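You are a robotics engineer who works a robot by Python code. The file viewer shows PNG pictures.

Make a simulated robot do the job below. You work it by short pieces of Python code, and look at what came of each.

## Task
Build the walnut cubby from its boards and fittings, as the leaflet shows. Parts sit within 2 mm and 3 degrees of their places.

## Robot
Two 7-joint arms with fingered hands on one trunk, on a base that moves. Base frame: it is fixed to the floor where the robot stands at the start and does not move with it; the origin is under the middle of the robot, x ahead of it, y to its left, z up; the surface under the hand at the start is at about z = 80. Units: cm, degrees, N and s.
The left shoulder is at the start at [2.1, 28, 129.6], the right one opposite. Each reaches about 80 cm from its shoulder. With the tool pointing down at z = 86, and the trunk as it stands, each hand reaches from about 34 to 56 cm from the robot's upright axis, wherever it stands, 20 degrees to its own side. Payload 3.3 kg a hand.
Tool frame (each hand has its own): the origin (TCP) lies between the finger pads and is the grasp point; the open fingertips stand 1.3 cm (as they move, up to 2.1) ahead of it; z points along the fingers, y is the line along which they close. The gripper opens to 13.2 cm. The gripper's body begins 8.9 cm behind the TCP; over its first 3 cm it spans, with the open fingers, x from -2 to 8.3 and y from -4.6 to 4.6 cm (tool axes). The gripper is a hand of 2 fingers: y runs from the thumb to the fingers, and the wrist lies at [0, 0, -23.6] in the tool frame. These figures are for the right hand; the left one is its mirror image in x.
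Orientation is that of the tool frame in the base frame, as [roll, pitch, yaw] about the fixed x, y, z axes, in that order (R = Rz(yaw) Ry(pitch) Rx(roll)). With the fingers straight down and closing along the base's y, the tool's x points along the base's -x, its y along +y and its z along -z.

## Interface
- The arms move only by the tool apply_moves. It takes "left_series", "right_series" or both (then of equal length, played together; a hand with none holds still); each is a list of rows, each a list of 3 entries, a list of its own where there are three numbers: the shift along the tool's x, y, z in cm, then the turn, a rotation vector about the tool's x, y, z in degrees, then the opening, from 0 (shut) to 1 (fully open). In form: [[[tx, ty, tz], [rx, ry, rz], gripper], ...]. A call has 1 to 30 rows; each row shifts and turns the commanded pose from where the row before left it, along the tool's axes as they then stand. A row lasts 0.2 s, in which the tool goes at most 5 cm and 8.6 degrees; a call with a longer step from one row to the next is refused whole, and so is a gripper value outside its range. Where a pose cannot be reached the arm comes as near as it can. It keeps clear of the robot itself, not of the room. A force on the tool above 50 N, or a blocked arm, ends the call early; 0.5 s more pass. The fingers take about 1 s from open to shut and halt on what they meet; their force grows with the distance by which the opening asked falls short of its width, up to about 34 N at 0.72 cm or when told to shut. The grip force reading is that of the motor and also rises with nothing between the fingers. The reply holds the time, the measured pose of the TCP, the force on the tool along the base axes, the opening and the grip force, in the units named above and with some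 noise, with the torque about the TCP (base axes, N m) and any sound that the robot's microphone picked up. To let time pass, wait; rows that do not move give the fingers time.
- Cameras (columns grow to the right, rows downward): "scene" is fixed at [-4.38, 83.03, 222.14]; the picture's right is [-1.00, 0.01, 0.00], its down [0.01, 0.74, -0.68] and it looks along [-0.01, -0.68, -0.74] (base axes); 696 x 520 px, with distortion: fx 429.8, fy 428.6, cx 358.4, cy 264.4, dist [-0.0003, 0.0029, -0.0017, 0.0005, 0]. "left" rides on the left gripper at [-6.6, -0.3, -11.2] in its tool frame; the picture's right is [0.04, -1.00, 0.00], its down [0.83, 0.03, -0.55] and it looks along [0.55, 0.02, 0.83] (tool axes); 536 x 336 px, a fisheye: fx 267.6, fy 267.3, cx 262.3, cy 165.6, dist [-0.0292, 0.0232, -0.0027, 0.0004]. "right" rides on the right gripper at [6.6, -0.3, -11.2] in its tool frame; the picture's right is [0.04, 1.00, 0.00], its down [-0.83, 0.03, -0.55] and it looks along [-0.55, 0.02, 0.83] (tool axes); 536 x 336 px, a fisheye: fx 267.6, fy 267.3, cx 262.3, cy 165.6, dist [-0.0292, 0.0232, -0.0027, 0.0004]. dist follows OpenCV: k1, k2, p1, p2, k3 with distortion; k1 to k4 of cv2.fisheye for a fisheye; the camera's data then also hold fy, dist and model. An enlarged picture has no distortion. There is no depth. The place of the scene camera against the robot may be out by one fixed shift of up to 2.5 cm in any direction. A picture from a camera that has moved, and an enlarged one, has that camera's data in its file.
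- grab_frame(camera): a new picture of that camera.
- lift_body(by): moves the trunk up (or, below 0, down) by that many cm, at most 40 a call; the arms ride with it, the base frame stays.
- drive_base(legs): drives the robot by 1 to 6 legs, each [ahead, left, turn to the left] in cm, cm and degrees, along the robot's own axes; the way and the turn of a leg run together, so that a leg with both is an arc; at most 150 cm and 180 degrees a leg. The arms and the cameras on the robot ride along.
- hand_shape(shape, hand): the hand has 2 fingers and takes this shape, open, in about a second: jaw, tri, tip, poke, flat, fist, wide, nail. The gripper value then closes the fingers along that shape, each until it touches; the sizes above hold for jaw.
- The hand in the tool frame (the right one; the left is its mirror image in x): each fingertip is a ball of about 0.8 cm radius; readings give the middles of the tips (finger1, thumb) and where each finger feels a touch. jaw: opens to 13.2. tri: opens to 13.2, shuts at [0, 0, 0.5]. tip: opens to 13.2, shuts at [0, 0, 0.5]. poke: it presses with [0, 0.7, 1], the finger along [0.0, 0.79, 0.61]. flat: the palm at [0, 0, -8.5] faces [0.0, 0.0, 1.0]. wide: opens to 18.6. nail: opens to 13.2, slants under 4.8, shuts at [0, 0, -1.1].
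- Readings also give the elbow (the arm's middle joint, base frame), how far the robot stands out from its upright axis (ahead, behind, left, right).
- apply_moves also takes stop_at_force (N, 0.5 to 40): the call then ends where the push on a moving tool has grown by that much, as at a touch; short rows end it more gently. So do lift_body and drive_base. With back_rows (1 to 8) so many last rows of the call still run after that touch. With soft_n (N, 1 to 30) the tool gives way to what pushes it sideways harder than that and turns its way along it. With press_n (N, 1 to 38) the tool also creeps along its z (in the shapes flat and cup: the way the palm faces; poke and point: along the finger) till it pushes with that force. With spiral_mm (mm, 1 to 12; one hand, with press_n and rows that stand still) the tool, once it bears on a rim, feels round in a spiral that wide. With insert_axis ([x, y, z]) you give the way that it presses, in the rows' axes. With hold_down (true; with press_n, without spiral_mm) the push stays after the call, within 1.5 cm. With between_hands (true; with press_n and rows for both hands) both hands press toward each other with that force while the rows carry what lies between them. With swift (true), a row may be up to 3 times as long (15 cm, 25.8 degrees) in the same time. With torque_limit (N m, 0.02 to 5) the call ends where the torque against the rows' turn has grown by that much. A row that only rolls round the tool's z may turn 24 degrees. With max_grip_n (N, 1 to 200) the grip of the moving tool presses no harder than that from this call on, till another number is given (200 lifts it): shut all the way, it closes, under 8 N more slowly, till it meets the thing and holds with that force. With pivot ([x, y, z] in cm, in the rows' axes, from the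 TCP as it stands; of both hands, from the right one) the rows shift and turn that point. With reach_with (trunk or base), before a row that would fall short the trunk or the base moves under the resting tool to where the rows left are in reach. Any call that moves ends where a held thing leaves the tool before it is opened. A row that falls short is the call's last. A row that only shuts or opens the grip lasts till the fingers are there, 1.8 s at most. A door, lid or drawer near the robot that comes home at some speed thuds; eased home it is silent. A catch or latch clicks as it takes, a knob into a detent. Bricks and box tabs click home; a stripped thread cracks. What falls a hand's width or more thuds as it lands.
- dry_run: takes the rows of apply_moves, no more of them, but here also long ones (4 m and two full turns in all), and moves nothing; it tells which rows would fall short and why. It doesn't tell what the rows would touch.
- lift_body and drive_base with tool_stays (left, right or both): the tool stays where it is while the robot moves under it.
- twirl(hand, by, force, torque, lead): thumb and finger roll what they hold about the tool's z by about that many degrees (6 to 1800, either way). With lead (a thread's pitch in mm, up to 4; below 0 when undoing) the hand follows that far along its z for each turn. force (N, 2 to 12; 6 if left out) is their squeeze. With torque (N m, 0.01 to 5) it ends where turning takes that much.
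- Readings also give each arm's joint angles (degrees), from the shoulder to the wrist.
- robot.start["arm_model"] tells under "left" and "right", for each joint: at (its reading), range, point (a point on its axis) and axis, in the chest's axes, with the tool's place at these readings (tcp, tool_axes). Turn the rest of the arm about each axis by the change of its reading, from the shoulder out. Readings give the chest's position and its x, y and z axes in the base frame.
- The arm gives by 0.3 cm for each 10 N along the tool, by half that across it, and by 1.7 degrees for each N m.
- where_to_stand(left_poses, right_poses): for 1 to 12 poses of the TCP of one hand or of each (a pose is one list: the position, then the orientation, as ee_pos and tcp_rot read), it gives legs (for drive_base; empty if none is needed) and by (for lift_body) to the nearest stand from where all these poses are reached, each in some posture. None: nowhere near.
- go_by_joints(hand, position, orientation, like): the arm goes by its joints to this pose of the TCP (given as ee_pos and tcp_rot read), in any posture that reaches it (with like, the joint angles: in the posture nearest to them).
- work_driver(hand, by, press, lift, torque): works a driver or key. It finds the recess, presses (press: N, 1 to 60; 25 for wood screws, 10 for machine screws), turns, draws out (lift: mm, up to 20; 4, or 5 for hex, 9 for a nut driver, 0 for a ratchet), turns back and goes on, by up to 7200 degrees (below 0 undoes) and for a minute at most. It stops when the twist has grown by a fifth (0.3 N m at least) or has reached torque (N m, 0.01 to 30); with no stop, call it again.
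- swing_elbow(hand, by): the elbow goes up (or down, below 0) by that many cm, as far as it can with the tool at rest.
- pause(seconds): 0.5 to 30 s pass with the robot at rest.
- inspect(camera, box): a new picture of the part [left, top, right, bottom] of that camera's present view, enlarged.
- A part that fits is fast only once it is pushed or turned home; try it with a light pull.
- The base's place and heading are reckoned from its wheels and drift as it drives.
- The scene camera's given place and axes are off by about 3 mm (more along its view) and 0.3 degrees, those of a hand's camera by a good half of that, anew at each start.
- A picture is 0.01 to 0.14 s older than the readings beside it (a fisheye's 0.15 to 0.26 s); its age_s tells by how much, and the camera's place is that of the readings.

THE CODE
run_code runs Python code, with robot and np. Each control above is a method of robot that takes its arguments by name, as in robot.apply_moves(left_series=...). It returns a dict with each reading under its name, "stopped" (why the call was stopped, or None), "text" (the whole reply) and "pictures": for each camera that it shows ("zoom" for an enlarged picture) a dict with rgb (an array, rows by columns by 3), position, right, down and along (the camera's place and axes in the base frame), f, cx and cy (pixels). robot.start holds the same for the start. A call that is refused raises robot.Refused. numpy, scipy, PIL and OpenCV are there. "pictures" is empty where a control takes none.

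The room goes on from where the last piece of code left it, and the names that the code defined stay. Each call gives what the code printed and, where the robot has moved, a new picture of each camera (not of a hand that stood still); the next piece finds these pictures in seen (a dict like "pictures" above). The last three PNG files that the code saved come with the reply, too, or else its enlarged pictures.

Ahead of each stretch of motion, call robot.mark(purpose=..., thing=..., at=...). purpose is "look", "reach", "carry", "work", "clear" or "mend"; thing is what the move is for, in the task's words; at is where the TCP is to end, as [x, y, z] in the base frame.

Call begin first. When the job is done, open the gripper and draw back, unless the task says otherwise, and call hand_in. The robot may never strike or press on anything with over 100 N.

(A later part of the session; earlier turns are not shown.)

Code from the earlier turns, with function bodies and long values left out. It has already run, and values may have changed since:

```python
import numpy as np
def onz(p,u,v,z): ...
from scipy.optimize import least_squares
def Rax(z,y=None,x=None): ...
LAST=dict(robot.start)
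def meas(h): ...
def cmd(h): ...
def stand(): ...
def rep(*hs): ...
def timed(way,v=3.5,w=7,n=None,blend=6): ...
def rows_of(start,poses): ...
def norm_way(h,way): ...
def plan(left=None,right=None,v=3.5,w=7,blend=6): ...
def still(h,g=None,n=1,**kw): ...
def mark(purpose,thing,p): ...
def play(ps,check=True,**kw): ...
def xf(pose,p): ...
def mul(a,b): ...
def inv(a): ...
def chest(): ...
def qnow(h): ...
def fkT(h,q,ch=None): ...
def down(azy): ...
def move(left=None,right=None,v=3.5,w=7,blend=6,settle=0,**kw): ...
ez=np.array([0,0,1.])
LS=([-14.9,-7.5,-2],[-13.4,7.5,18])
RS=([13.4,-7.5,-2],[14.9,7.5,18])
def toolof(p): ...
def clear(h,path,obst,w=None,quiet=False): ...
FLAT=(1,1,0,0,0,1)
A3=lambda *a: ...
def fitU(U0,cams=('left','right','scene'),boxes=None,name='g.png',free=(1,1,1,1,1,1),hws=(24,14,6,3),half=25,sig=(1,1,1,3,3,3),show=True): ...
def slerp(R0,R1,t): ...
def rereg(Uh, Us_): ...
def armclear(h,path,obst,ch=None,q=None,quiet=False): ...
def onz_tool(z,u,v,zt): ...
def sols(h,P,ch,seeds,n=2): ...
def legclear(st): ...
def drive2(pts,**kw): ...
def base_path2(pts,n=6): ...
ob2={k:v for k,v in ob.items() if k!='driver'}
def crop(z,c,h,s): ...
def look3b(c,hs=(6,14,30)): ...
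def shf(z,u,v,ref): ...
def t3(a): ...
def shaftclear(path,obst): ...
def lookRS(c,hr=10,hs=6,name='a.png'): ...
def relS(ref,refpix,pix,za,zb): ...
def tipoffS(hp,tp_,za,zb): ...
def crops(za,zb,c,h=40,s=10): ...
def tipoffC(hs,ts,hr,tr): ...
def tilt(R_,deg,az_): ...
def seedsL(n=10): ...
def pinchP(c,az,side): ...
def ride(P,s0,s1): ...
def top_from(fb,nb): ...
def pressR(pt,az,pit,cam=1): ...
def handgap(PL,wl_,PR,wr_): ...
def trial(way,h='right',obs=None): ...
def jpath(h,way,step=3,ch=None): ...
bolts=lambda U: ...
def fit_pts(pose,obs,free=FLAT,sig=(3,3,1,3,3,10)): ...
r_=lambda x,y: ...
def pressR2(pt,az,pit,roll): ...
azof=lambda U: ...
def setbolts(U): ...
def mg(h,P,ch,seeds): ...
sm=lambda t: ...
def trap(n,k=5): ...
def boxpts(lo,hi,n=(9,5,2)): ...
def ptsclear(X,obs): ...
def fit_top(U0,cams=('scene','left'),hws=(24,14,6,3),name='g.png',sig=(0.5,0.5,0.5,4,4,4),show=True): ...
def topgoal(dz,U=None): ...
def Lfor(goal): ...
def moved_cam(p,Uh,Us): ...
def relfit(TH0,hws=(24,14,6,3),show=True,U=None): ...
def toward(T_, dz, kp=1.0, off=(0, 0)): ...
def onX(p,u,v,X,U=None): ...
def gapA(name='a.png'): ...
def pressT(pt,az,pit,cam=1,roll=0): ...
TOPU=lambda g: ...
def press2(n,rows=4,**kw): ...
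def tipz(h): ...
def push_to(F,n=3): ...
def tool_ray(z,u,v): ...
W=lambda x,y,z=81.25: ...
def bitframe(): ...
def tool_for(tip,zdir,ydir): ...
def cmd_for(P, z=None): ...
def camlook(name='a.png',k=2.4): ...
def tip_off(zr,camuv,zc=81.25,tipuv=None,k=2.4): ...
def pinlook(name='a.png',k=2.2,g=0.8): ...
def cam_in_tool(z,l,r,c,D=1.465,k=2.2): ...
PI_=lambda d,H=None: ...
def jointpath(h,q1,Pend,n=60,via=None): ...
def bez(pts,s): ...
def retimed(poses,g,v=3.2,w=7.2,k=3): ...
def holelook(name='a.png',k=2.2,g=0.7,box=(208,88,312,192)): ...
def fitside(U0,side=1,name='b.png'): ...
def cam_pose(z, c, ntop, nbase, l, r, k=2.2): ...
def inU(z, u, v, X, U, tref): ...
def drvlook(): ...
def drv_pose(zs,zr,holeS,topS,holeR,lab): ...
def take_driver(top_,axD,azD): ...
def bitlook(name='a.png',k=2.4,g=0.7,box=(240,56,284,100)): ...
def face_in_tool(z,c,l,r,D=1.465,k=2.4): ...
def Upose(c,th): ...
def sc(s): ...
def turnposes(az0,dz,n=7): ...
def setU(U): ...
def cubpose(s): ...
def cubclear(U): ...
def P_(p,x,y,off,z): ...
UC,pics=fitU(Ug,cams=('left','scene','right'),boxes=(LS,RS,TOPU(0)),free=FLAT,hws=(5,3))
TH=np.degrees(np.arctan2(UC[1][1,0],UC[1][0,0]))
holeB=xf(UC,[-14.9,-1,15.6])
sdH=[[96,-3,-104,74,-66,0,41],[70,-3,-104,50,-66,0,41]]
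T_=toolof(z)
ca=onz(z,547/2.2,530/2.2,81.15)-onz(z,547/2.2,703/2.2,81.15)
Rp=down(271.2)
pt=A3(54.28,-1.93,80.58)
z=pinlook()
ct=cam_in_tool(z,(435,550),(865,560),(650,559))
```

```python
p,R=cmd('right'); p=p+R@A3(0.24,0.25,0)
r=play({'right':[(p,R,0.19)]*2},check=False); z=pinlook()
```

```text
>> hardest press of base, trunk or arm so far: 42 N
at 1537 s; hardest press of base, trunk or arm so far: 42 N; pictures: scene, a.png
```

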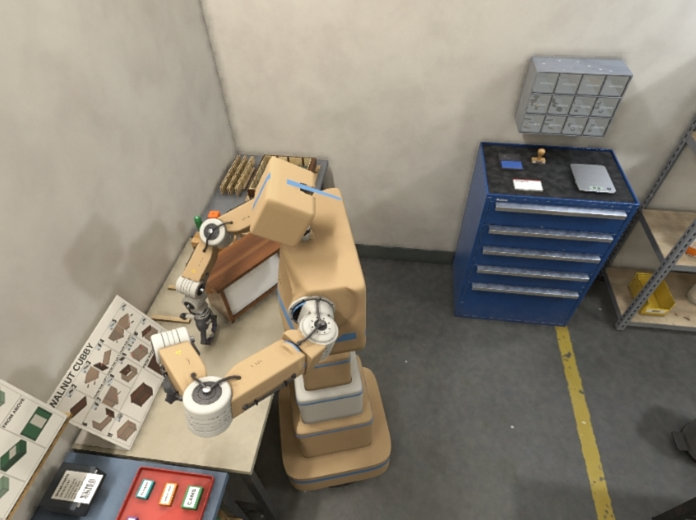

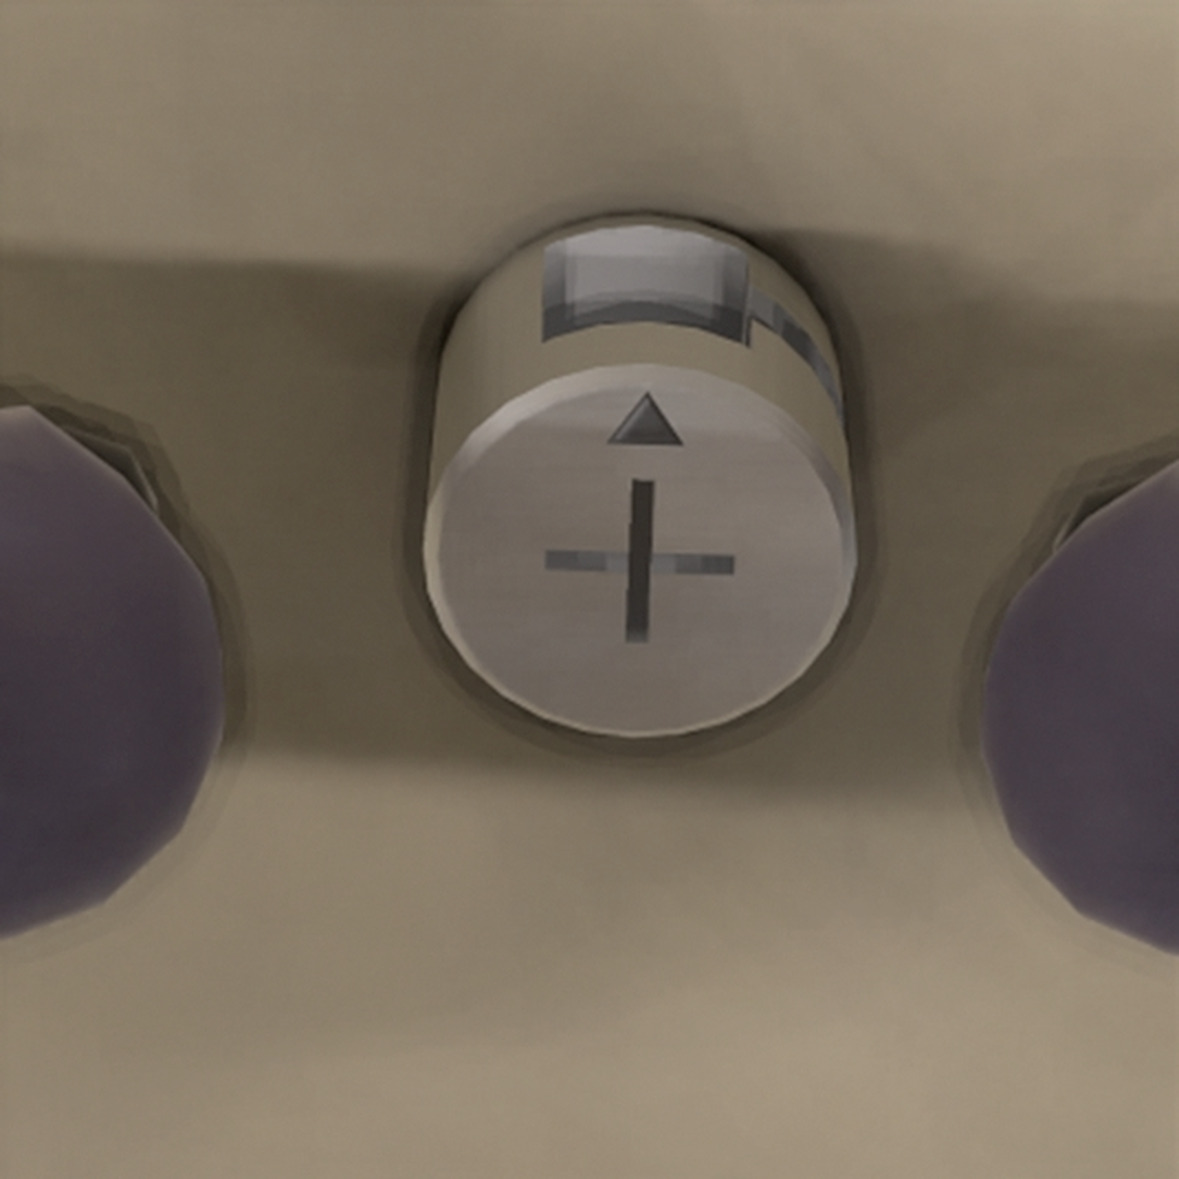

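```python
z=pinlook(); rep('right'); print(toolof(z)[0],cmd('right')[0],LAST.get('right_touch'))
```

```text
R p [54.42 -1.72 80.64] z [-0.004, 0.002, -1.0] y [0.021, -1.0, -0.002] | lag [-0.1   0.46  0.06] [0.1 0.2 0. ] | F [0.3 0.1 0. ] M [ 0.01 -0.01  0.  ] open 2.36 grip 0.0 q [  74    1 -126   53  -51    7 -103]
t 1536.6 stand [  9.82  -0.31  18.31 133.38] stopped None
[54.39 -1.64 80.61] [54.53 -2.17 80.58] None
at 1537 s; hardest press of base, trunk or arm so far: 42 N; pictures: a.png
```

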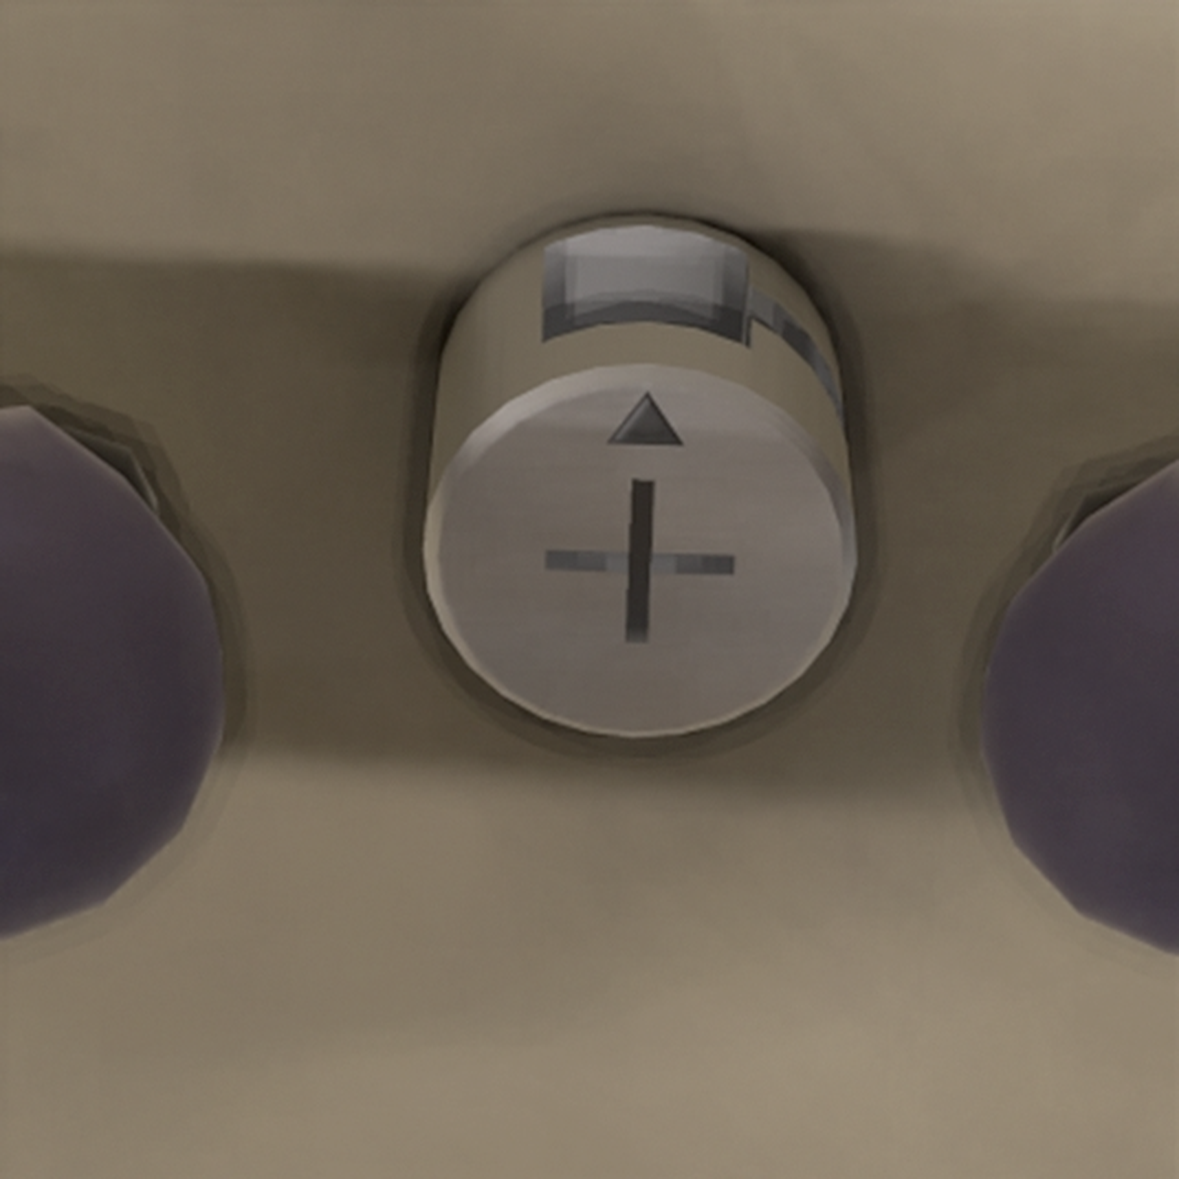

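```python
p,R=cmd('right'); p=p+R@A3(0.2,0.2,0)
r=play({'right':[(p,R,0.19)]*3},check=False); z=pinlook(); rep('right')
```

```text
>> hardest press of base, trunk or arm so far: 42 N
R p [54.66 -1.83 80.63] z [-0.004, 0.002, -1.0] y [0.021, -1.0, -0.002] | lag [-0.07  0.54  0.05] [0.1 0.2 0. ] | F [ 0.5  0.6 -0.2] M [-0.01  0.03  0.01] open 2.36 grip 0.0 q [  74    1 -126   53  -50    7 -104]
t 1537.3 stand [  9.82  -0.31  18.31 133.38] stopped None
at 1537 s; hardest press of base, trunk or arm so far: 42 N; pictures: scene, a.png
```

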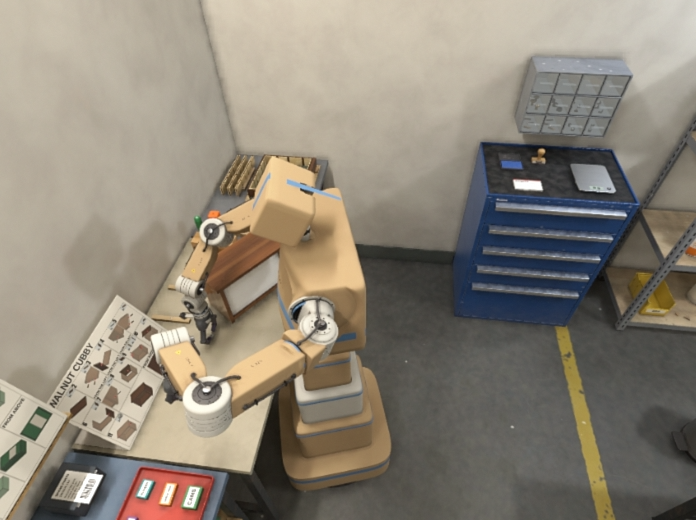

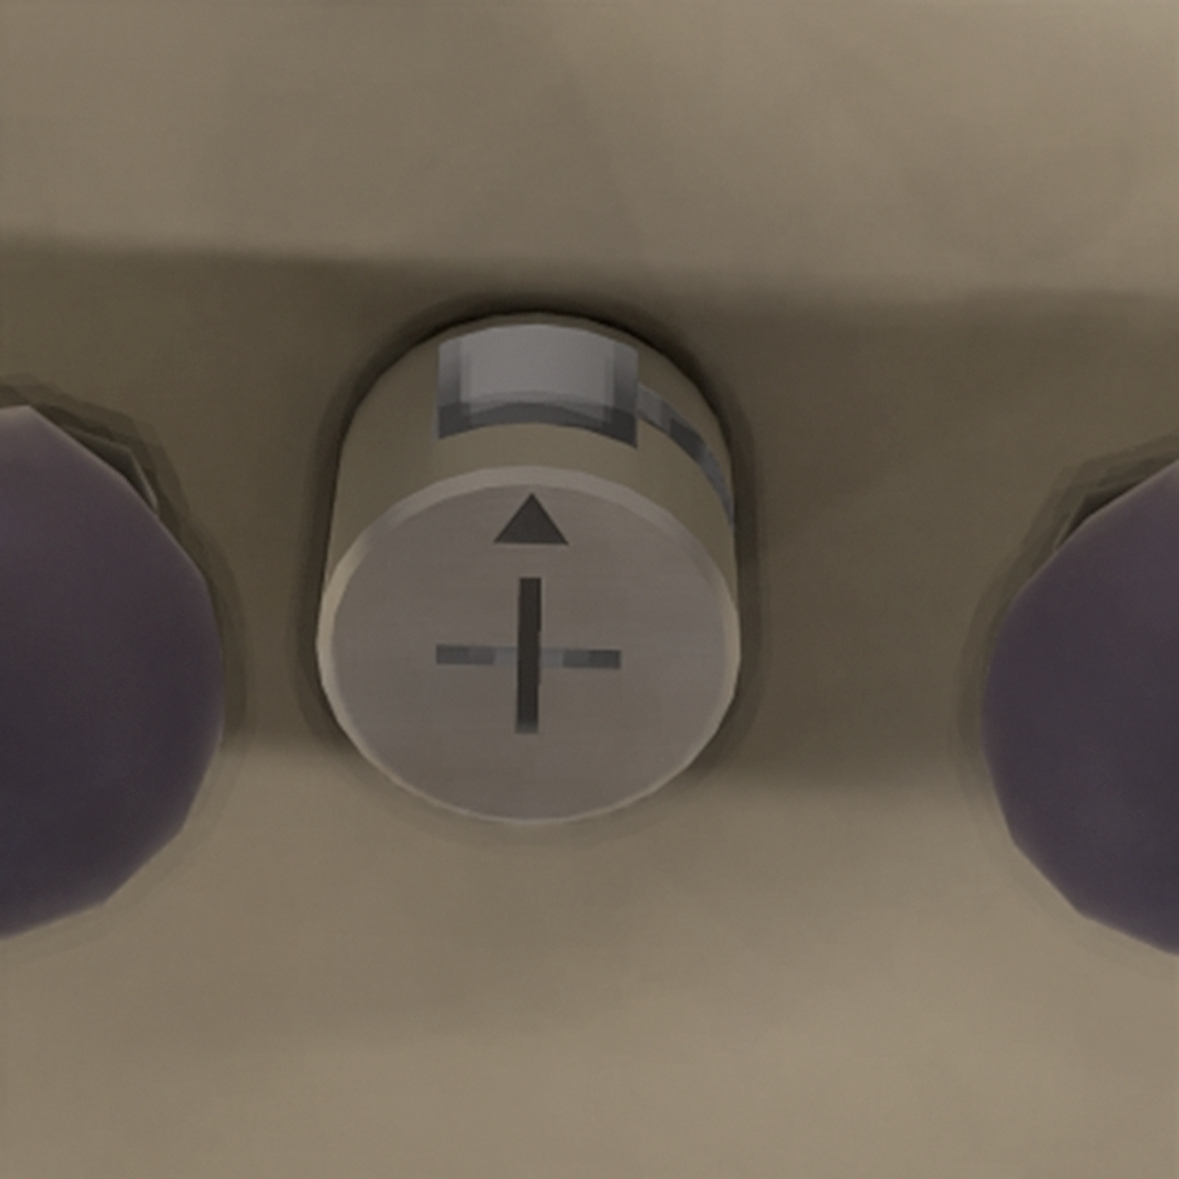

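```python
ct=cam_in_tool(z,(318,648),(741,660),(528,657)); print(ct)
p,R=cmd('right'); p=p+R@A3(ct[0]+0.02,ct[1]+0.19,0)
r=play({'right':[(p,R,0.19)]*2},check=False)
r=still('right',0,2,max_grip_n=5); rep('right'); print(LAST['right_fingertips'],LAST.get('right_touch'))
z=pinlook()
```

```text
[-0.15 -0.31 -0.63]
>> hardest press of base, trunk or arm so far: 42 N
>> hardest press of base, trunk or arm so far: 42 N
R p [54.6  -1.8  80.56] z [-0.004, 0.002, -1.0] y [0.021, -1.0, -0.002] | lag [ 0.01  0.45 -0.02] [0.1 0.2 0. ] | F [ 0.3 -0.4  1.5] M [ 0.02  0.   -0.02] open 0.9 grip 4.8 q [  74    1 -126   53  -51    7 -103]
t 1539.3 stand [  9.82  -0.31  18.31 133.38] stopped None
[[0.11, 1.11, -1.15], [0.01, -1.38, -1.2]] [[-0.07, 0.54, -0.44], [0.04, -0.8, -0.5]]
at 1539 s; hardest press of base, trunk or arm so far: 42 N; pictures: scene, right, a.png
```

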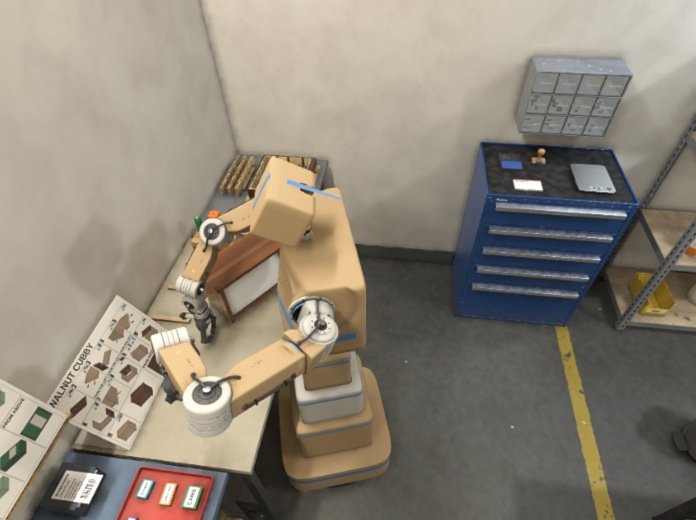

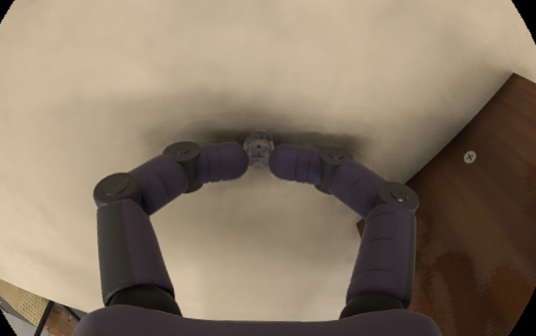

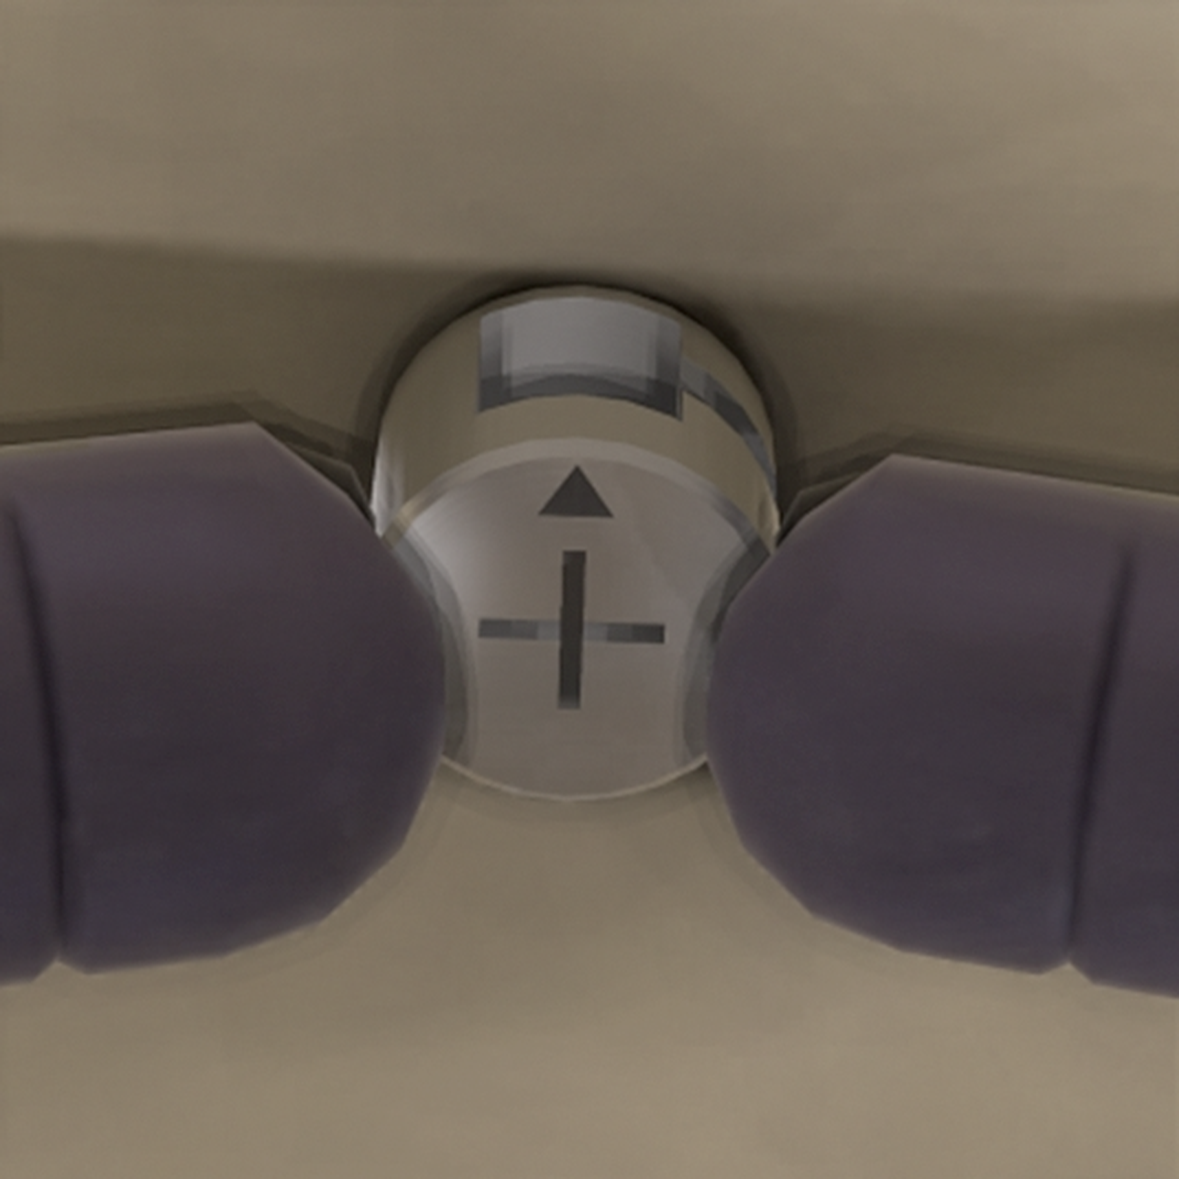

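```python
p,R=cmd('right'); mark('carry','cam lock',holeB)
r=play({'right':[(p+ez*d,R,0) for d in(0.4,1.2,2.0,2.8,3.6,4,4)]},check=False); rep('right'); print(LAST['right_fingertips'],LAST.get('right_touch'))
z=pinlook()
```

```text
>> hardest press of base, trunk or arm so far: 42 N
R p [54.57 -1.7  84.65] z [-0.002, 0.003, -1.0] y [0.021, -1.0, -0.003] | lag [-0.03  0.55  0.07] [0.2 0.1 0. ] | F [0.1 0.3 0.3] M [ 0.02 -0.03 -0.06] open 0.81 grip 4.8 q [  80    5 -123   63  -55    5 -100]
t 1540.9 stand [  9.82  -0.31  18.31 133.38] stopped None
[[0.11, 1.11, -1.15], [0.01, -1.33, -1.12]] [[0.07, 0.64, -0.39], [-0.06, -0.92, -0.4]]
at 1541 s; hardest press of base, trunk or arm so far: 42 N; pictures: scene, right, a.png
```

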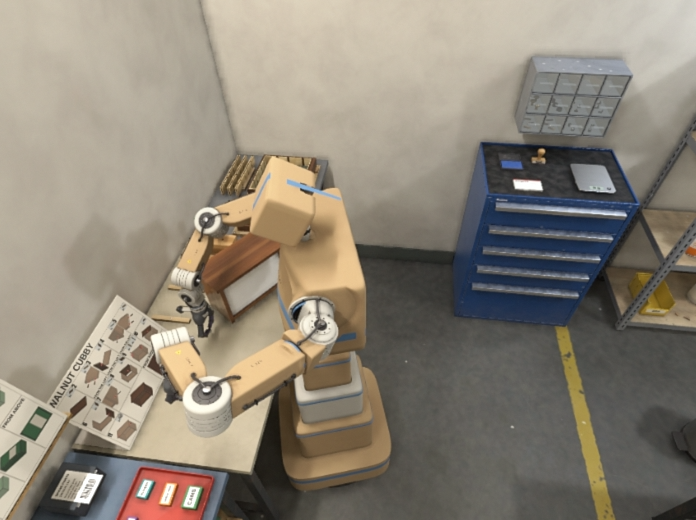

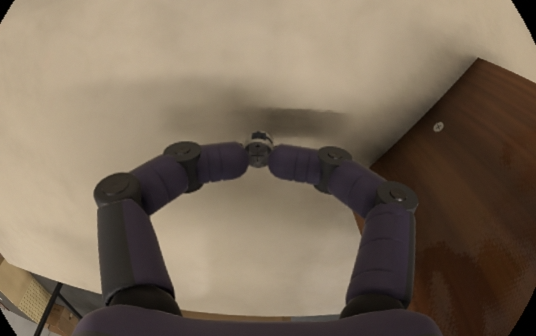

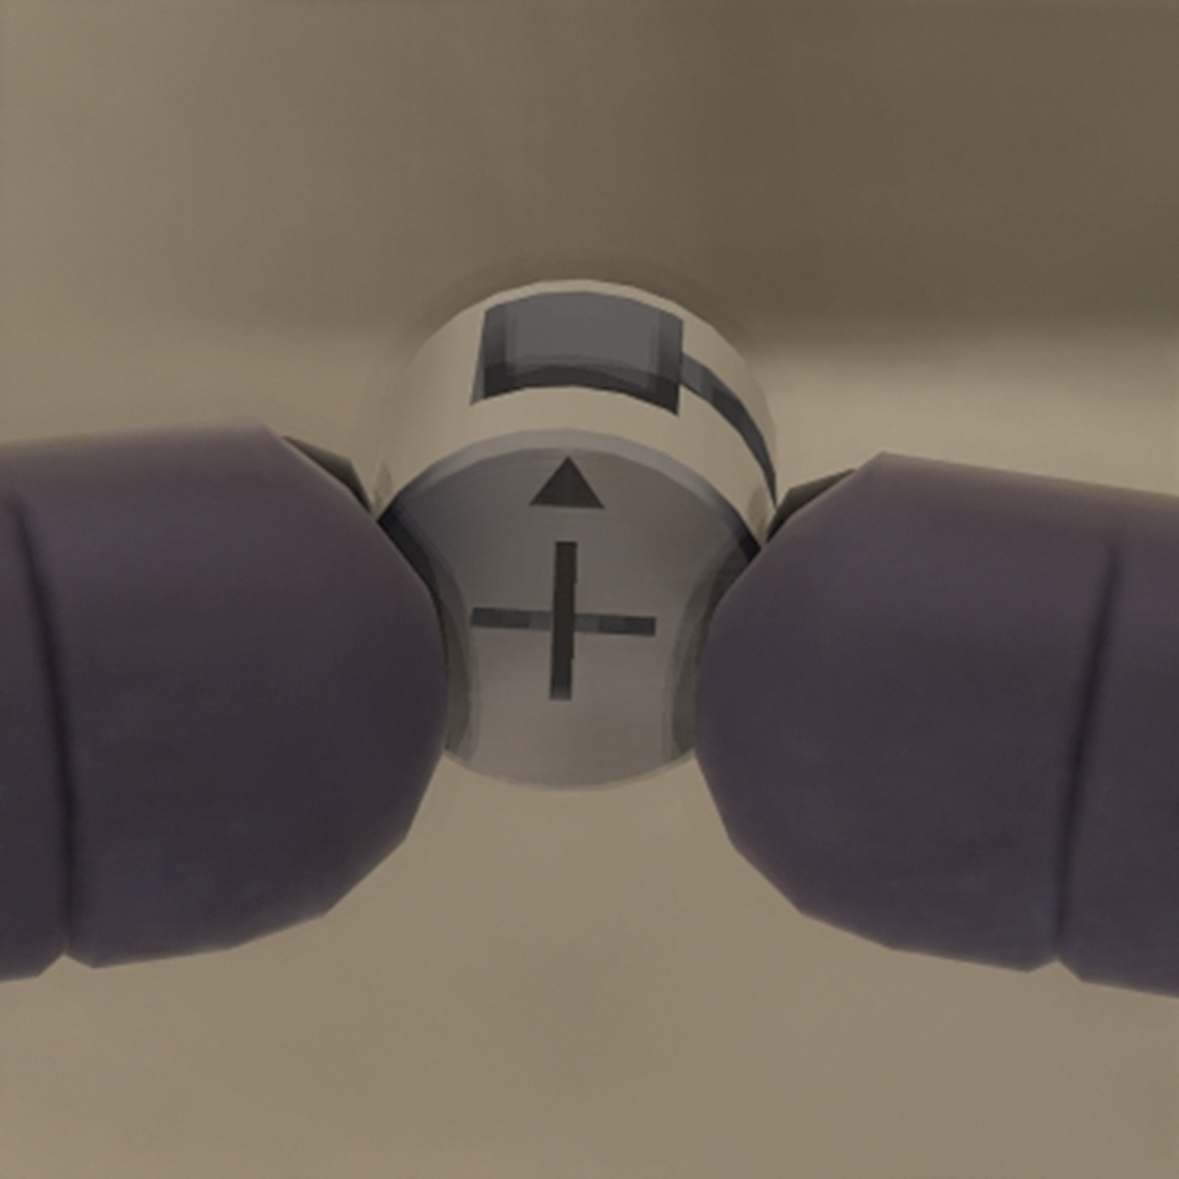

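```python
CF,CAX=cam_pose(z,(563,622),(570,428),(576,279),(471,616),(656,627))
p,R=cmd('right')
way=[(A3(54.3,-1.0,93),down(262)),(A3(52,0,102),down(235)),(A3(47,-5,106.5),down(195))]
print(trial(way)); ps=plan(right=way)['right']; armclear('right',ps,ob2)
STW=(9.6,-16,9.5); print([legclear(s) for s in base_path2([STW])])
mark('carry','cam lock',holeB); r=move(right=way,v=3); rep('right')
r=drive2([STW]); rep('right'); rep('left'); print(LAST['right_fingertips'],LAST.get('right_touch'))
Uh,pics=fitU(UC,cams=('left','right'),boxes=(LS,RS,TOPU(0)),free=FLAT,hws=(14,8,5,3))
print(Uh[0],np.degrees(np.arctan2(Uh[1][1,0],Uh[1][0,0])))
```

```text
face [-0.03 -0.2  -0.59] rim [0.73 0.   0.05] axis [0.04 0.01 1.  ]
(14, 'every row is in reach', {})
right arm {'A': (5.7, 0), 'panel': (6.5, 0), 'top': (4.1, 0)}
[np.float64(12.0), np.float64(15.1), np.float64(12.5), np.float64(9.1), np.float64(5.7)]
>> hardest press of base, trunk or arm so far: 42 N
R p [ 46.85  -4.53 106.65] z [0.003, 0.003, -1.0] y [-0.967, -0.256, -0.003] | lag [-0.15  0.47  0.15] [ 0.1 -0.2 -0.2] | F [-0.2  0.2  0.1] M [-0.    0.02  0.02] open 0.77 grip 5.2 q [ 112   19 -109  114  -71   14    7]
t 1544.3 stand [  9.82  -0.31  18.31 133.01] stopped None
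>> hardest press of base, trunk or arm so far: 42 N
R p [ 45.44 -26.2  106.64] z [0.002, -0.002, -1.0] y [-0.994, -0.105, -0.002] | lag [0. 0. 0.] [0. 0. 0.] | F [-0.1 -0.  -0.1] M [ 0.01 -0.04  0.  ] open 0.77 grip 5.3 q [ 112   18 -109  114  -71   14    7]
t 1545.9 stand [  9.39 -16.76   9.01 133.03] stopped None
L p [ 47.27  13.03 108.72] z [0.235, -0.12, -0.965] y [-0.471, -0.882, -0.005] | lag [0. 0. 0.] [0. 0. 0.] | F [-0.2 -0.  -0.4] M [ 0.01  0.01 -0.03] open 0.2 grip 0.1 q [ 109   40 -104  112  -71    3   35]
t 1545.9 stand [  9.39 -16.76   9.01 133.03] stopped None
[[0.11, 1.11, -1.15], [0.01, -1.33, -1.12]] [[0.04, 0.51, -0.4], [-0.04, -0.85, -0.37]]
fit: d [-0.27  0.38  0.    0.    0.    0.03] inliers 211/211
[ 46.29 -25.16  82.05] 55.03517525401455
at 1546 s; hardest press of base, trunk or arm so far: 42 N; pictures: scene, right, left, g.png
```

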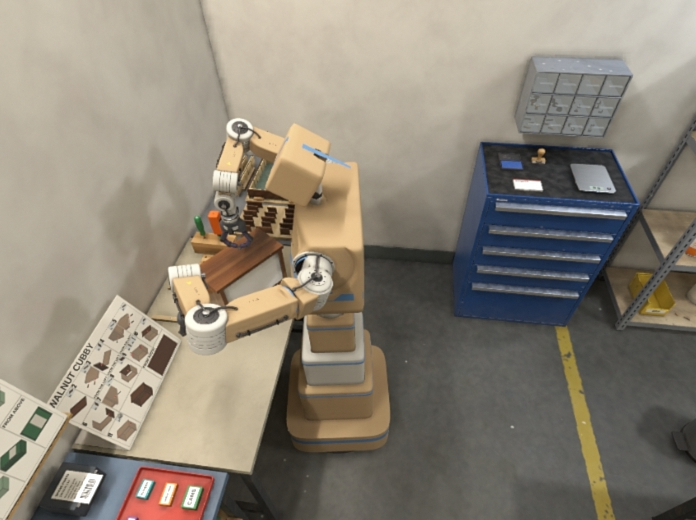

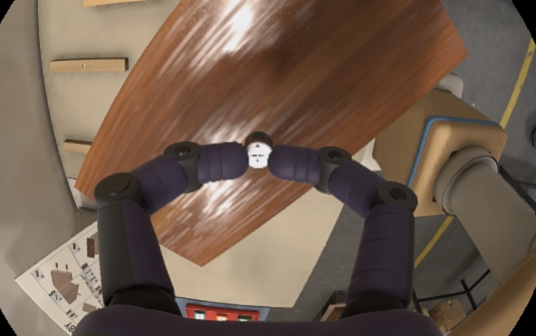

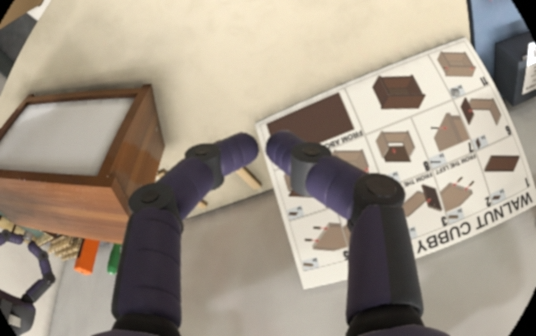

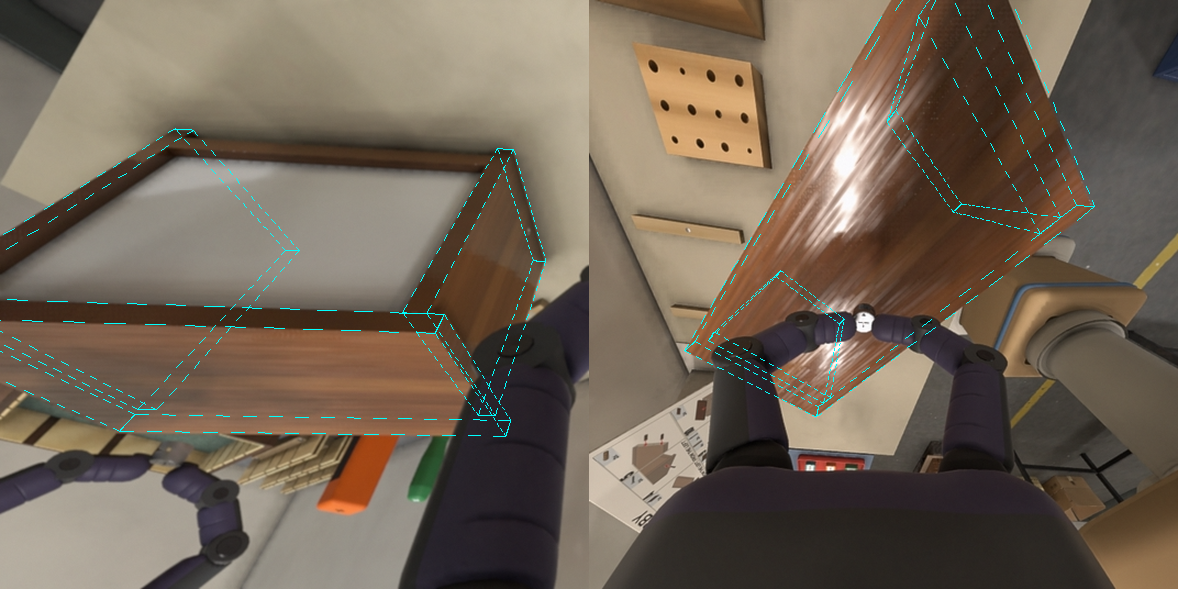

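```python
rereg(Uh,UC); print(stand())
X=UC[1][:,0]; holeB=xf(UC,[-14.9,-1,15.6])
Rins=Rax(X,x=ez); Ppre=(holeB-X*4.0-Rins@A3(0,-0.2,0),Rins)
s=sols('right',Ppre,chest(),[[-19,67,-71,85,66,56,137],[0,60,-80,100,40,37,128]],3); print(s)
for xx in(11,8):
    for pit in(60,50):
        for az in(TH-90,-45):
            print(xx,pit,az,sols('left',pressT(xf(UC,[xx,0,19.5]),az,pit),chest(),sdH,1))
jp=jointpath('right',s[0][0],Ppre)
for x in jp[::6]+[jp[-1]]: print(x[0].round(1),x[1][:,2].round(2),x[2].round())
```

```text
rereg: yaw 0.03 shift at object [-0.27  0.38  0.  ]
(np.float64(9.664948450809627), np.float64(-17.124184943240373), np.float64(8.983032301037332), 133.03)
[([-30, 65, -50, 97, 44, 49, 134], 36, 19)]
11 60 -34.99405289447213 [([89, -3, -97, 86, -61, -21, 41], 20, 13)]
11 60 -45 [([88, 0, -95, 85, -58, -17, 27], 23, 14)]
11 50 -34.99405289447213 [([81, 4, -94, 97, -55, -37, 35], 27, 12)]
11 50 -45 [([78, 8, -90, 96, -51, -30, 19], 31, 13)]
8 60 -34.99405289447213 [([86, -7, -92, 85, -67, -26, 43], 16, 12)]
8 60 -45 [([84, -4, -90, 85, -64, -22, 28], 19, 13)]
8 50 -34.99405289447213 [([76, 0, -88, 96, -62, -43, 36], 22, 10)]
8 50 -45 [([74, 4, -85, 96, -57, -36, 20], 27, 12)]
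[ 44.5 -25.4 105.9] [-0.05  0.04 -1.  ] [ 110.   19. -108.  113.  -69.   15.    9.]
[ 37.9 -19.  103.6] [-0.34  0.31 -0.89] [  95.   24. -102.  112.  -58.   18.   22.]
[ 33.7 -13.9 104.3] [-0.5   0.55 -0.66] [ 81.  29. -96. 110. -46.  22.  34.]
[ 32.7 -10.8 106.1] [-0.53  0.76 -0.39] [ 67.  33. -90. 108. -35.  25.  47.]
[ 34.4 -10.1 107.3] [-0.42  0.9  -0.14] [ 53.  38. -84. 107. -23.  29.  60.]
[ 37.3 -12.  106.9] [-0.22  0.97  0.03] [ 39.  43. -78. 105. -12.  32.  73.]
[ 40.  -16.2 104.9] [0.01 0.99 0.12] [ 24.  47. -73. 103.  -0.  36.  85.]
[ 41.4 -22.2 102.1] [0.23 0.96 0.14] [ 10.  52. -67. 102.  11.  39.  98.]
[ 41.  -29.2  99.5] [0.4  0.91 0.11] [ -4.  56. -61. 100.  23.  43. 111.]
[ 39.1 -36.3  97.9] [0.52 0.85 0.05] [-18.  61. -55.  98.  34.  46. 123.]
[ 36.7 -41.7  97.6] [ 0.57  0.82 -0.  ] [-30.  65. -50.  97.  44.  49. 134.]
at 1546 s; hardest press of base, trunk or arm so far: 42 N; pictures: none, as the robot has not moved
```

```python
q0=qnow('right'); q1=np.array(s[0][0],float)
def bezpath(h,ctrl,Pend,n=60):
    P0=cmd(h); F0=fkT(h,ctrl[0],None)[0]; F1=fkT(h,ctrl[-1],None)[0]; D0=mul(P0,inv(F0)); D1=mul(Pend,inv(F1)); out=[]
    for t in np.linspace(0,1,n+1):
        q=bez(ctrl,t); F=fkT(h,q,None)[0]; A_=mul(D0,F); B_=mul(D1,F); out.append(((1-t)*A_[0]+t*B_[0],slerp(A_[1],B_[1],t),q))
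    return out
# least-squares Bezier through wanted TCP places and finger directions
want=[(0.3,A3(43,-39,106),A3(0.1,0.2,-1)),(0.55,A3(37.5,-46,104),A3(0.3,0.55,-0.75)),(0.8,A3(34.5,-45.5,99.5),A3(0.52,0.8,-0.25))]
def resb(x):
    c=[q0,np.r_[x[:6],q0[6]+(q1[6]-q0[6])/3],np.r_[x[6:],q0[6]+(q1[6]-q0[6])*2/3],q1]; r_=[]
    for t,P,d in want:
        F=fkT('right',bez(c,t),None)[0]; r_+=list(F[0]-P)+list((F[1][:,2]-d/np.linalg.norm(d))*12)
    lin=np.r_[(q0+(q1-q0)/3)[:6],(q0+(q1-q0)*2/3)[:6]]
    return np.r_[r_,(x-lin)*0.02]
sol=least_squares(resb,np.r_[(q0+(q1-q0)/3)[:6],(q0+(q1-q0)*2/3)[:6]]).x
ctrl=[q0,np.r_[sol[:6],q0[6]+(q1[6]-q0[6])/3],np.r_[sol[6:],q0[6]+(q1[6]-q0[6])*2/3],q1]
jp=bezpath('right',ctrl,Ppre)
for x in jp[::6]: print(x[0].round(1),x[1][:,2].round(2),x[2].round())
rowsR=retimed(jp,0); print(len(rowsR)); clear('right',rowsR,ob2,w=0.8); armclear('right',rowsR,ob2)
idx=np.unique(np.round(np.linspace(-1,len(rowsR)-1,min(30,len(rowsR))+1)).astype(int))[1:]
print(robot.dry_run(right_series=rows_of(cmd('right'),[rowsR[i] for i in idx]))['text'][:300])
```

```text
[ 45.7 -26.6 106.6] [ 0. -0. -1.] [ 112.   18. -109.  114.  -71.   14.    7.]
[ 48.3 -32.4 109.2] [ 0.12  0.22 -0.97] [107.  45. -96. 126. -75.   5.  20.]
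[ 47.  -37.4 107.9] [ 0.18  0.37 -0.91] [ 96.  68. -89. 134. -69.   1.  32.]
[ 43.5 -40.5 105.5] [ 0.19  0.48 -0.86] [ 81.  86. -84. 139. -57.   1.  45.]
[ 40.  -42.3 103.9] [ 0.21  0.57 -0.8 ] [ 63.  99. -83. 140. -40.   3.  58.]
[ 38.  -44.  103.1] [ 0.25  0.63 -0.74] [ 44. 107. -82. 138. -20.   9.  70.]
[ 37.3 -45.8 102.3] [ 0.3   0.68 -0.67] [ 24. 110. -81. 133.   0.  16.  83.]
[ 36.8 -46.8 101.3] [ 0.34  0.74 -0.58] [  6. 107. -78. 126.  19.  24.  96.]
[ 35.9 -46.1 100. ] [ 0.37  0.82 -0.44] [-10.  99. -73. 118.  34.  33. 109.]
[ 35.2 -44.   98.8] [ 0.44  0.87 -0.23] [-23.  85. -64. 108.  43.  41. 121.]
[ 36.7 -41.7  97.6] [ 0.57  0.82 -0.  ] [-30.  65. -50.  97.  44.  49. 134.]
35
right {'B': (2.7, 34, [0.0, 1.2, 0.5]), 'top': (1.2, 15, [0.0, -1.2, 0.5]), 'rack': (4.5, 34, [0.0, 0.0, -19.0])}
right arm {'rack': (4.8, 34)}
every row is in reach
right fingertips at the last pose, as now bent (base frame): [[31.4, -47.9, 97.6], [29.6, -46.2, 97.6]]
at 1546 s; hardest press of base, trunk or arm so far: 42 N; pictures: scene
```

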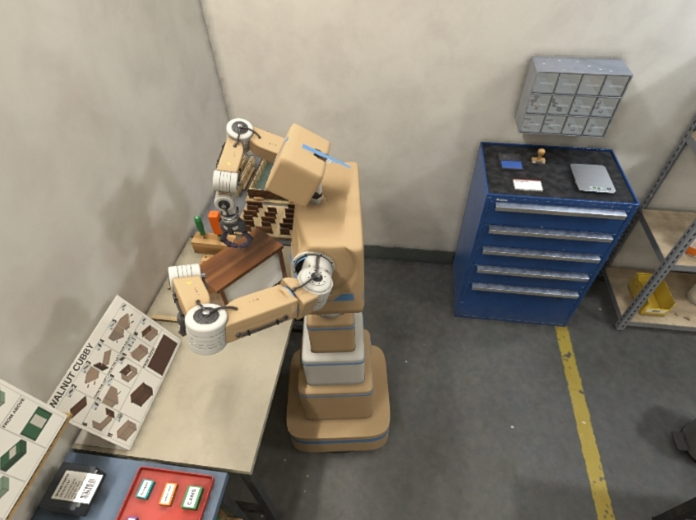

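```python
want=[(0.3,A3(47,-41,106.5),A3(0.1,0.2,-1)),(0.55,A3(42.5,-49,103),A3(0.3,0.55,-0.75)),(0.8,A3(37,-47.5,99),A3(0.52,0.8,-0.25))]
sol=least_squares(resb,sol).x
ctrl=[q0,np.r_[sol[:6],q0[6]+(q1[6]-q0[6])/3],np.r_[sol[6:],q0[6]+(q1[6]-q0[6])*2/3],q1]
jp=bezpath('right',ctrl,Ppre)
for x in jp[::6]: print(x[0].round(1),x[1][:,2].round(2),x[2].round())
rowsR=retimed(jp,0); print(len(rowsR)); clear('right',rowsR,ob2,w=0.8); armclear('right',rowsR,ob2)
Phold=pressT(xf(UC,[9,0,19.5]),-43,58); pl,Rl=cmd('left')
wl=norm_way('left',[(A3(50,-3,107.5),slerp(Rl,Phold[1],0.6)),(Phold[0]+ez*3,Phold[1]),(Phold[0]+ez*1.2,Phold[1])])
rowsL=timed(wl,3.5,7,n=len(rowsR),blend=6); clear('left',rowsL,ob2)
print('handgap',min(handgap(a,0.3,b,0.8) for a,b in zip(rowsL,rowsR)))
idx=np.unique(np.round(np.linspace(-1,len(rowsR)-1,min(30,len(rowsR))+1)).astype(int))[1:]
print(robot.dry_run(right_series=rows_of(cmd('right'),[rowsR[i] for i in idx]),left_series=rows_of(cmd('left'),[rowsL[i] for i in idx]))['text'][:300])
```

```text
[ 45.7 -26.6 106.6] [ 0. -0. -1.] [ 112.   18. -109.  114.  -71.   14.    7.]
[ 49.8 -32.9 110.3] [ 0.13  0.16 -0.98] [108.  42. -95. 121. -79.   7.  20.]
[ 49.8 -38.5 109.2] [ 0.17  0.3  -0.94] [ 98.  63. -86. 126. -76.   5.  32.]
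[ 47.5 -42.3 106.3] [ 0.17  0.43 -0.88] [ 83.  80. -81. 128. -65.   6.  45.]
[ 44.9 -44.9 103.8] [ 0.2   0.54 -0.82] [ 66.  93. -79. 128. -47.   9.  58.]
[ 43.1 -47.2 102.3] [ 0.26  0.61 -0.75] [ 47. 101. -78. 125. -27.  15.  70.]
[ 41.9 -49.1 101.3] [ 0.32  0.67 -0.67] [ 27. 105. -77. 121.  -5.  22.  83.]
[ 40.5 -49.5 100.5] [ 0.35  0.74 -0.57] [  9. 104. -75. 116.  16.  30.  96.]
[ 38.4 -48.   99.5] [ 0.37  0.82 -0.42] [ -8.  97. -70. 110.  32.  37. 109.]
[ 36.5 -45.1  98.5] [ 0.43  0.87 -0.22] [-21.  84. -63. 104.  43.  44. 121.]
[ 36.7 -41.7  97.6] [ 0.57  0.82 -0.  ] [-30.  65. -50.  97.  44.  49. 134.]
35
right {'B': (2.7, 34, [0.0, 1.2, 0.5]), 'top': (1.3, 18, [0.0, 1.2, 0.5]), 'rack': (4.5, 34, [0.0, 0.0, -19.0])}
right arm {'rack': (4.8, 34)}
left {'A': (4.1, 34, [-0.0, -0.9, 0.5]), 'panel': (5.0, 23, [-0.0, 0.9, 0.5]), 'top': (1.1, 34, [-0.0, 0.9, 0.5])}
handgap 24.1
every row is in reach
left fingertips at the last pose, as now bent (base frame): [[48.4, -25.7, 103.5], [49.9, -24.5, 103.5]]
right fingertips at the last pose, as now bent (base frame): [[31.4, -47.9, 97.6], [29.5, -46.2, 97.6]]
at 1546 s; hardest press of base, trunk or arm so far: 42 N; pictures: scene
```

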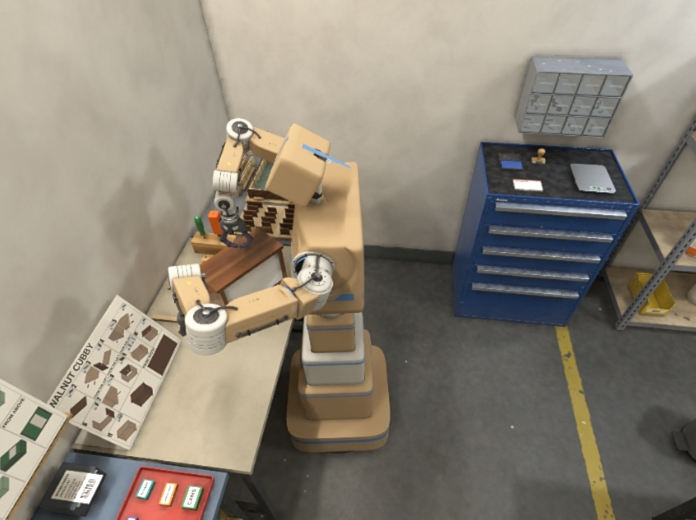

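```python
jp2=[(x[0]+A3(0,-0.8,2.5)*np.sin(np.pi*i/60)**2,x[1]) for i,x in enumerate(jp)]
rowsR=retimed(jp2,0); c=clear('right',rowsR,ob2,w=0.8)
rowsL=timed(wl,3.5,7,n=len(rowsR),blend=6)
if c['top'][0]>2:
    mark('carry','cam lock',Ppre[0]); r=play({'left':rowsL+[rowsL[-1]],'right':rowsR+[rowsR[-1]]}); rep('right'); rep('left'); print(LAST['right_fingertips'],LAST.get('right_touch'))
    z=holelook(box=(208,68,312,172))
```

```text
right {'B': (2.7, 34, [0.0, 1.2, 0.5]), 'top': (2.5, 34, [0.0, -1.2, 0.5]), 'rack': (4.5, 34, [0.0, 0.0, -19.0])}
Traceback (most recent call last):
  File "code640", line 5, in <module>
    mark('carry','cam lock',Ppre[0]); r=play({'left':rowsL+[rowsL[-1]],'right':rowsR+[rowsR[-1]]}); rep('right'); rep('left'); print(LAST['right_fingertips'],LAST.get('right_touch'))
                                        ~~~~^^^^^^^^^^^^^^^^^^^^^^^^^^^^^^^^^^^^^^^^^^^^^^^^^^^^^^
  File "code31", line 8, in play
    if 'every row is in reach' not in t: raise RuntimeError('dry(%d): '%N+t)
                                         ^^^^^^^^^^^^^^^^^^^^^^^^^^^^^^^^^^^
RuntimeError: dry(36): right hand would fall short: row 27, 28, 29, 30 (row 27: joint 2, 3 at its end (1 is at the shoulder); short by 0.6 cm and 4.0 degrees; another posture of the arm reaches the last pose; with reach_with the robot looks for a place from which the rows are in reach)
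left fingertips at the last pose, as now bent (base frame): [[48.4, -25.7, 103.5], [49.9, -24.5, 103.5]]
right fingertips at the last pose, as now bent (base frame): [[31.4, -47.9, 97.6], [29.6, -46.2, 97.6]]
at 1546 s; hardest press of base, trunk or arm so far: 42 N; pictures: scene
```

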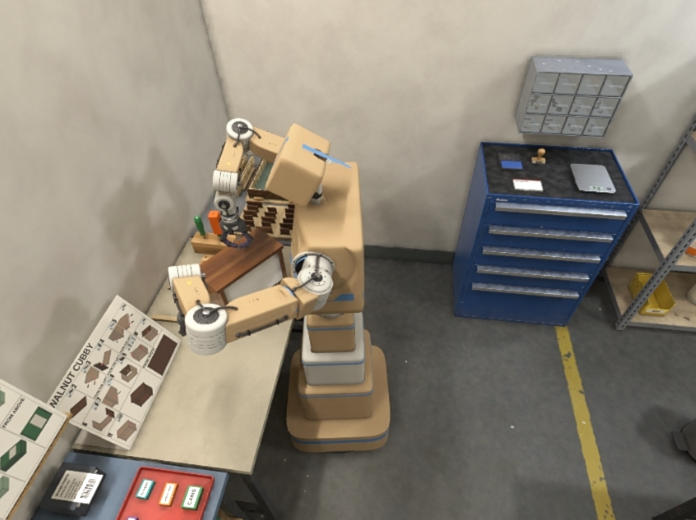

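```python
def variant(off,t0,w):
    return [(x[0]+np.array(off)*np.exp(-((i/60-t0)/w)**2)*min(1,i/8,(60-i)/12),x[1]) for i,x in enumerate(jp)]
def dryrows(rows,h='right'):
    idx=np.unique(np.round(np.linspace(-1,len(rows)-1,min(30,len(rows))+1)).astype(int))[1:]
    return robot.dry_run(**{h+'_series':rows_of(cmd(h),[rows[i] for i in idx])})['text'].split('\n')[0][:110]
for off,t0,w in[((0,0,2),0.4,0.15),((1.5,-1,1.5),0.4,0.15),((2,-1.5,0.5),0.42,0.2),((3,-2,0),0.45,0.25),((1.5,-2.5,0),0.42,0.15),((2,0,2),0.4,0.2)]:
    rr=retimed(variant(off,t0,w),0); c=clear('right',rr[:-6],ob2,w=0.8,quiet=True); print(off,t0,w,c['top'][:2],c['driver'][0],dryrows(rr))
```

```text
(0, 0, 2) 0.4 0.15 (2.7, 19) 14.0 every row is in reach
(1.5, -1, 1.5) 0.4 0.15 (3.1, 19) 13.5 every row is in reach
(2, -1.5, 0.5) 0.42 0.2 (3.3, 18) 12.9 every row is in reach
(3, -2, 0) 0.45 0.25 (4.0, 17) 12.1 every row is in reach
(1.5, -2.5, 0) 0.42 0.15 (3.4, 17) 13.3 every row is in reach
(2, 0, 2) 0.4 0.2 (3.0, 18) 13.3 every row is in reach
at 1546 s; hardest press of base, trunk or arm so far: 42 N; pictures: scene
```

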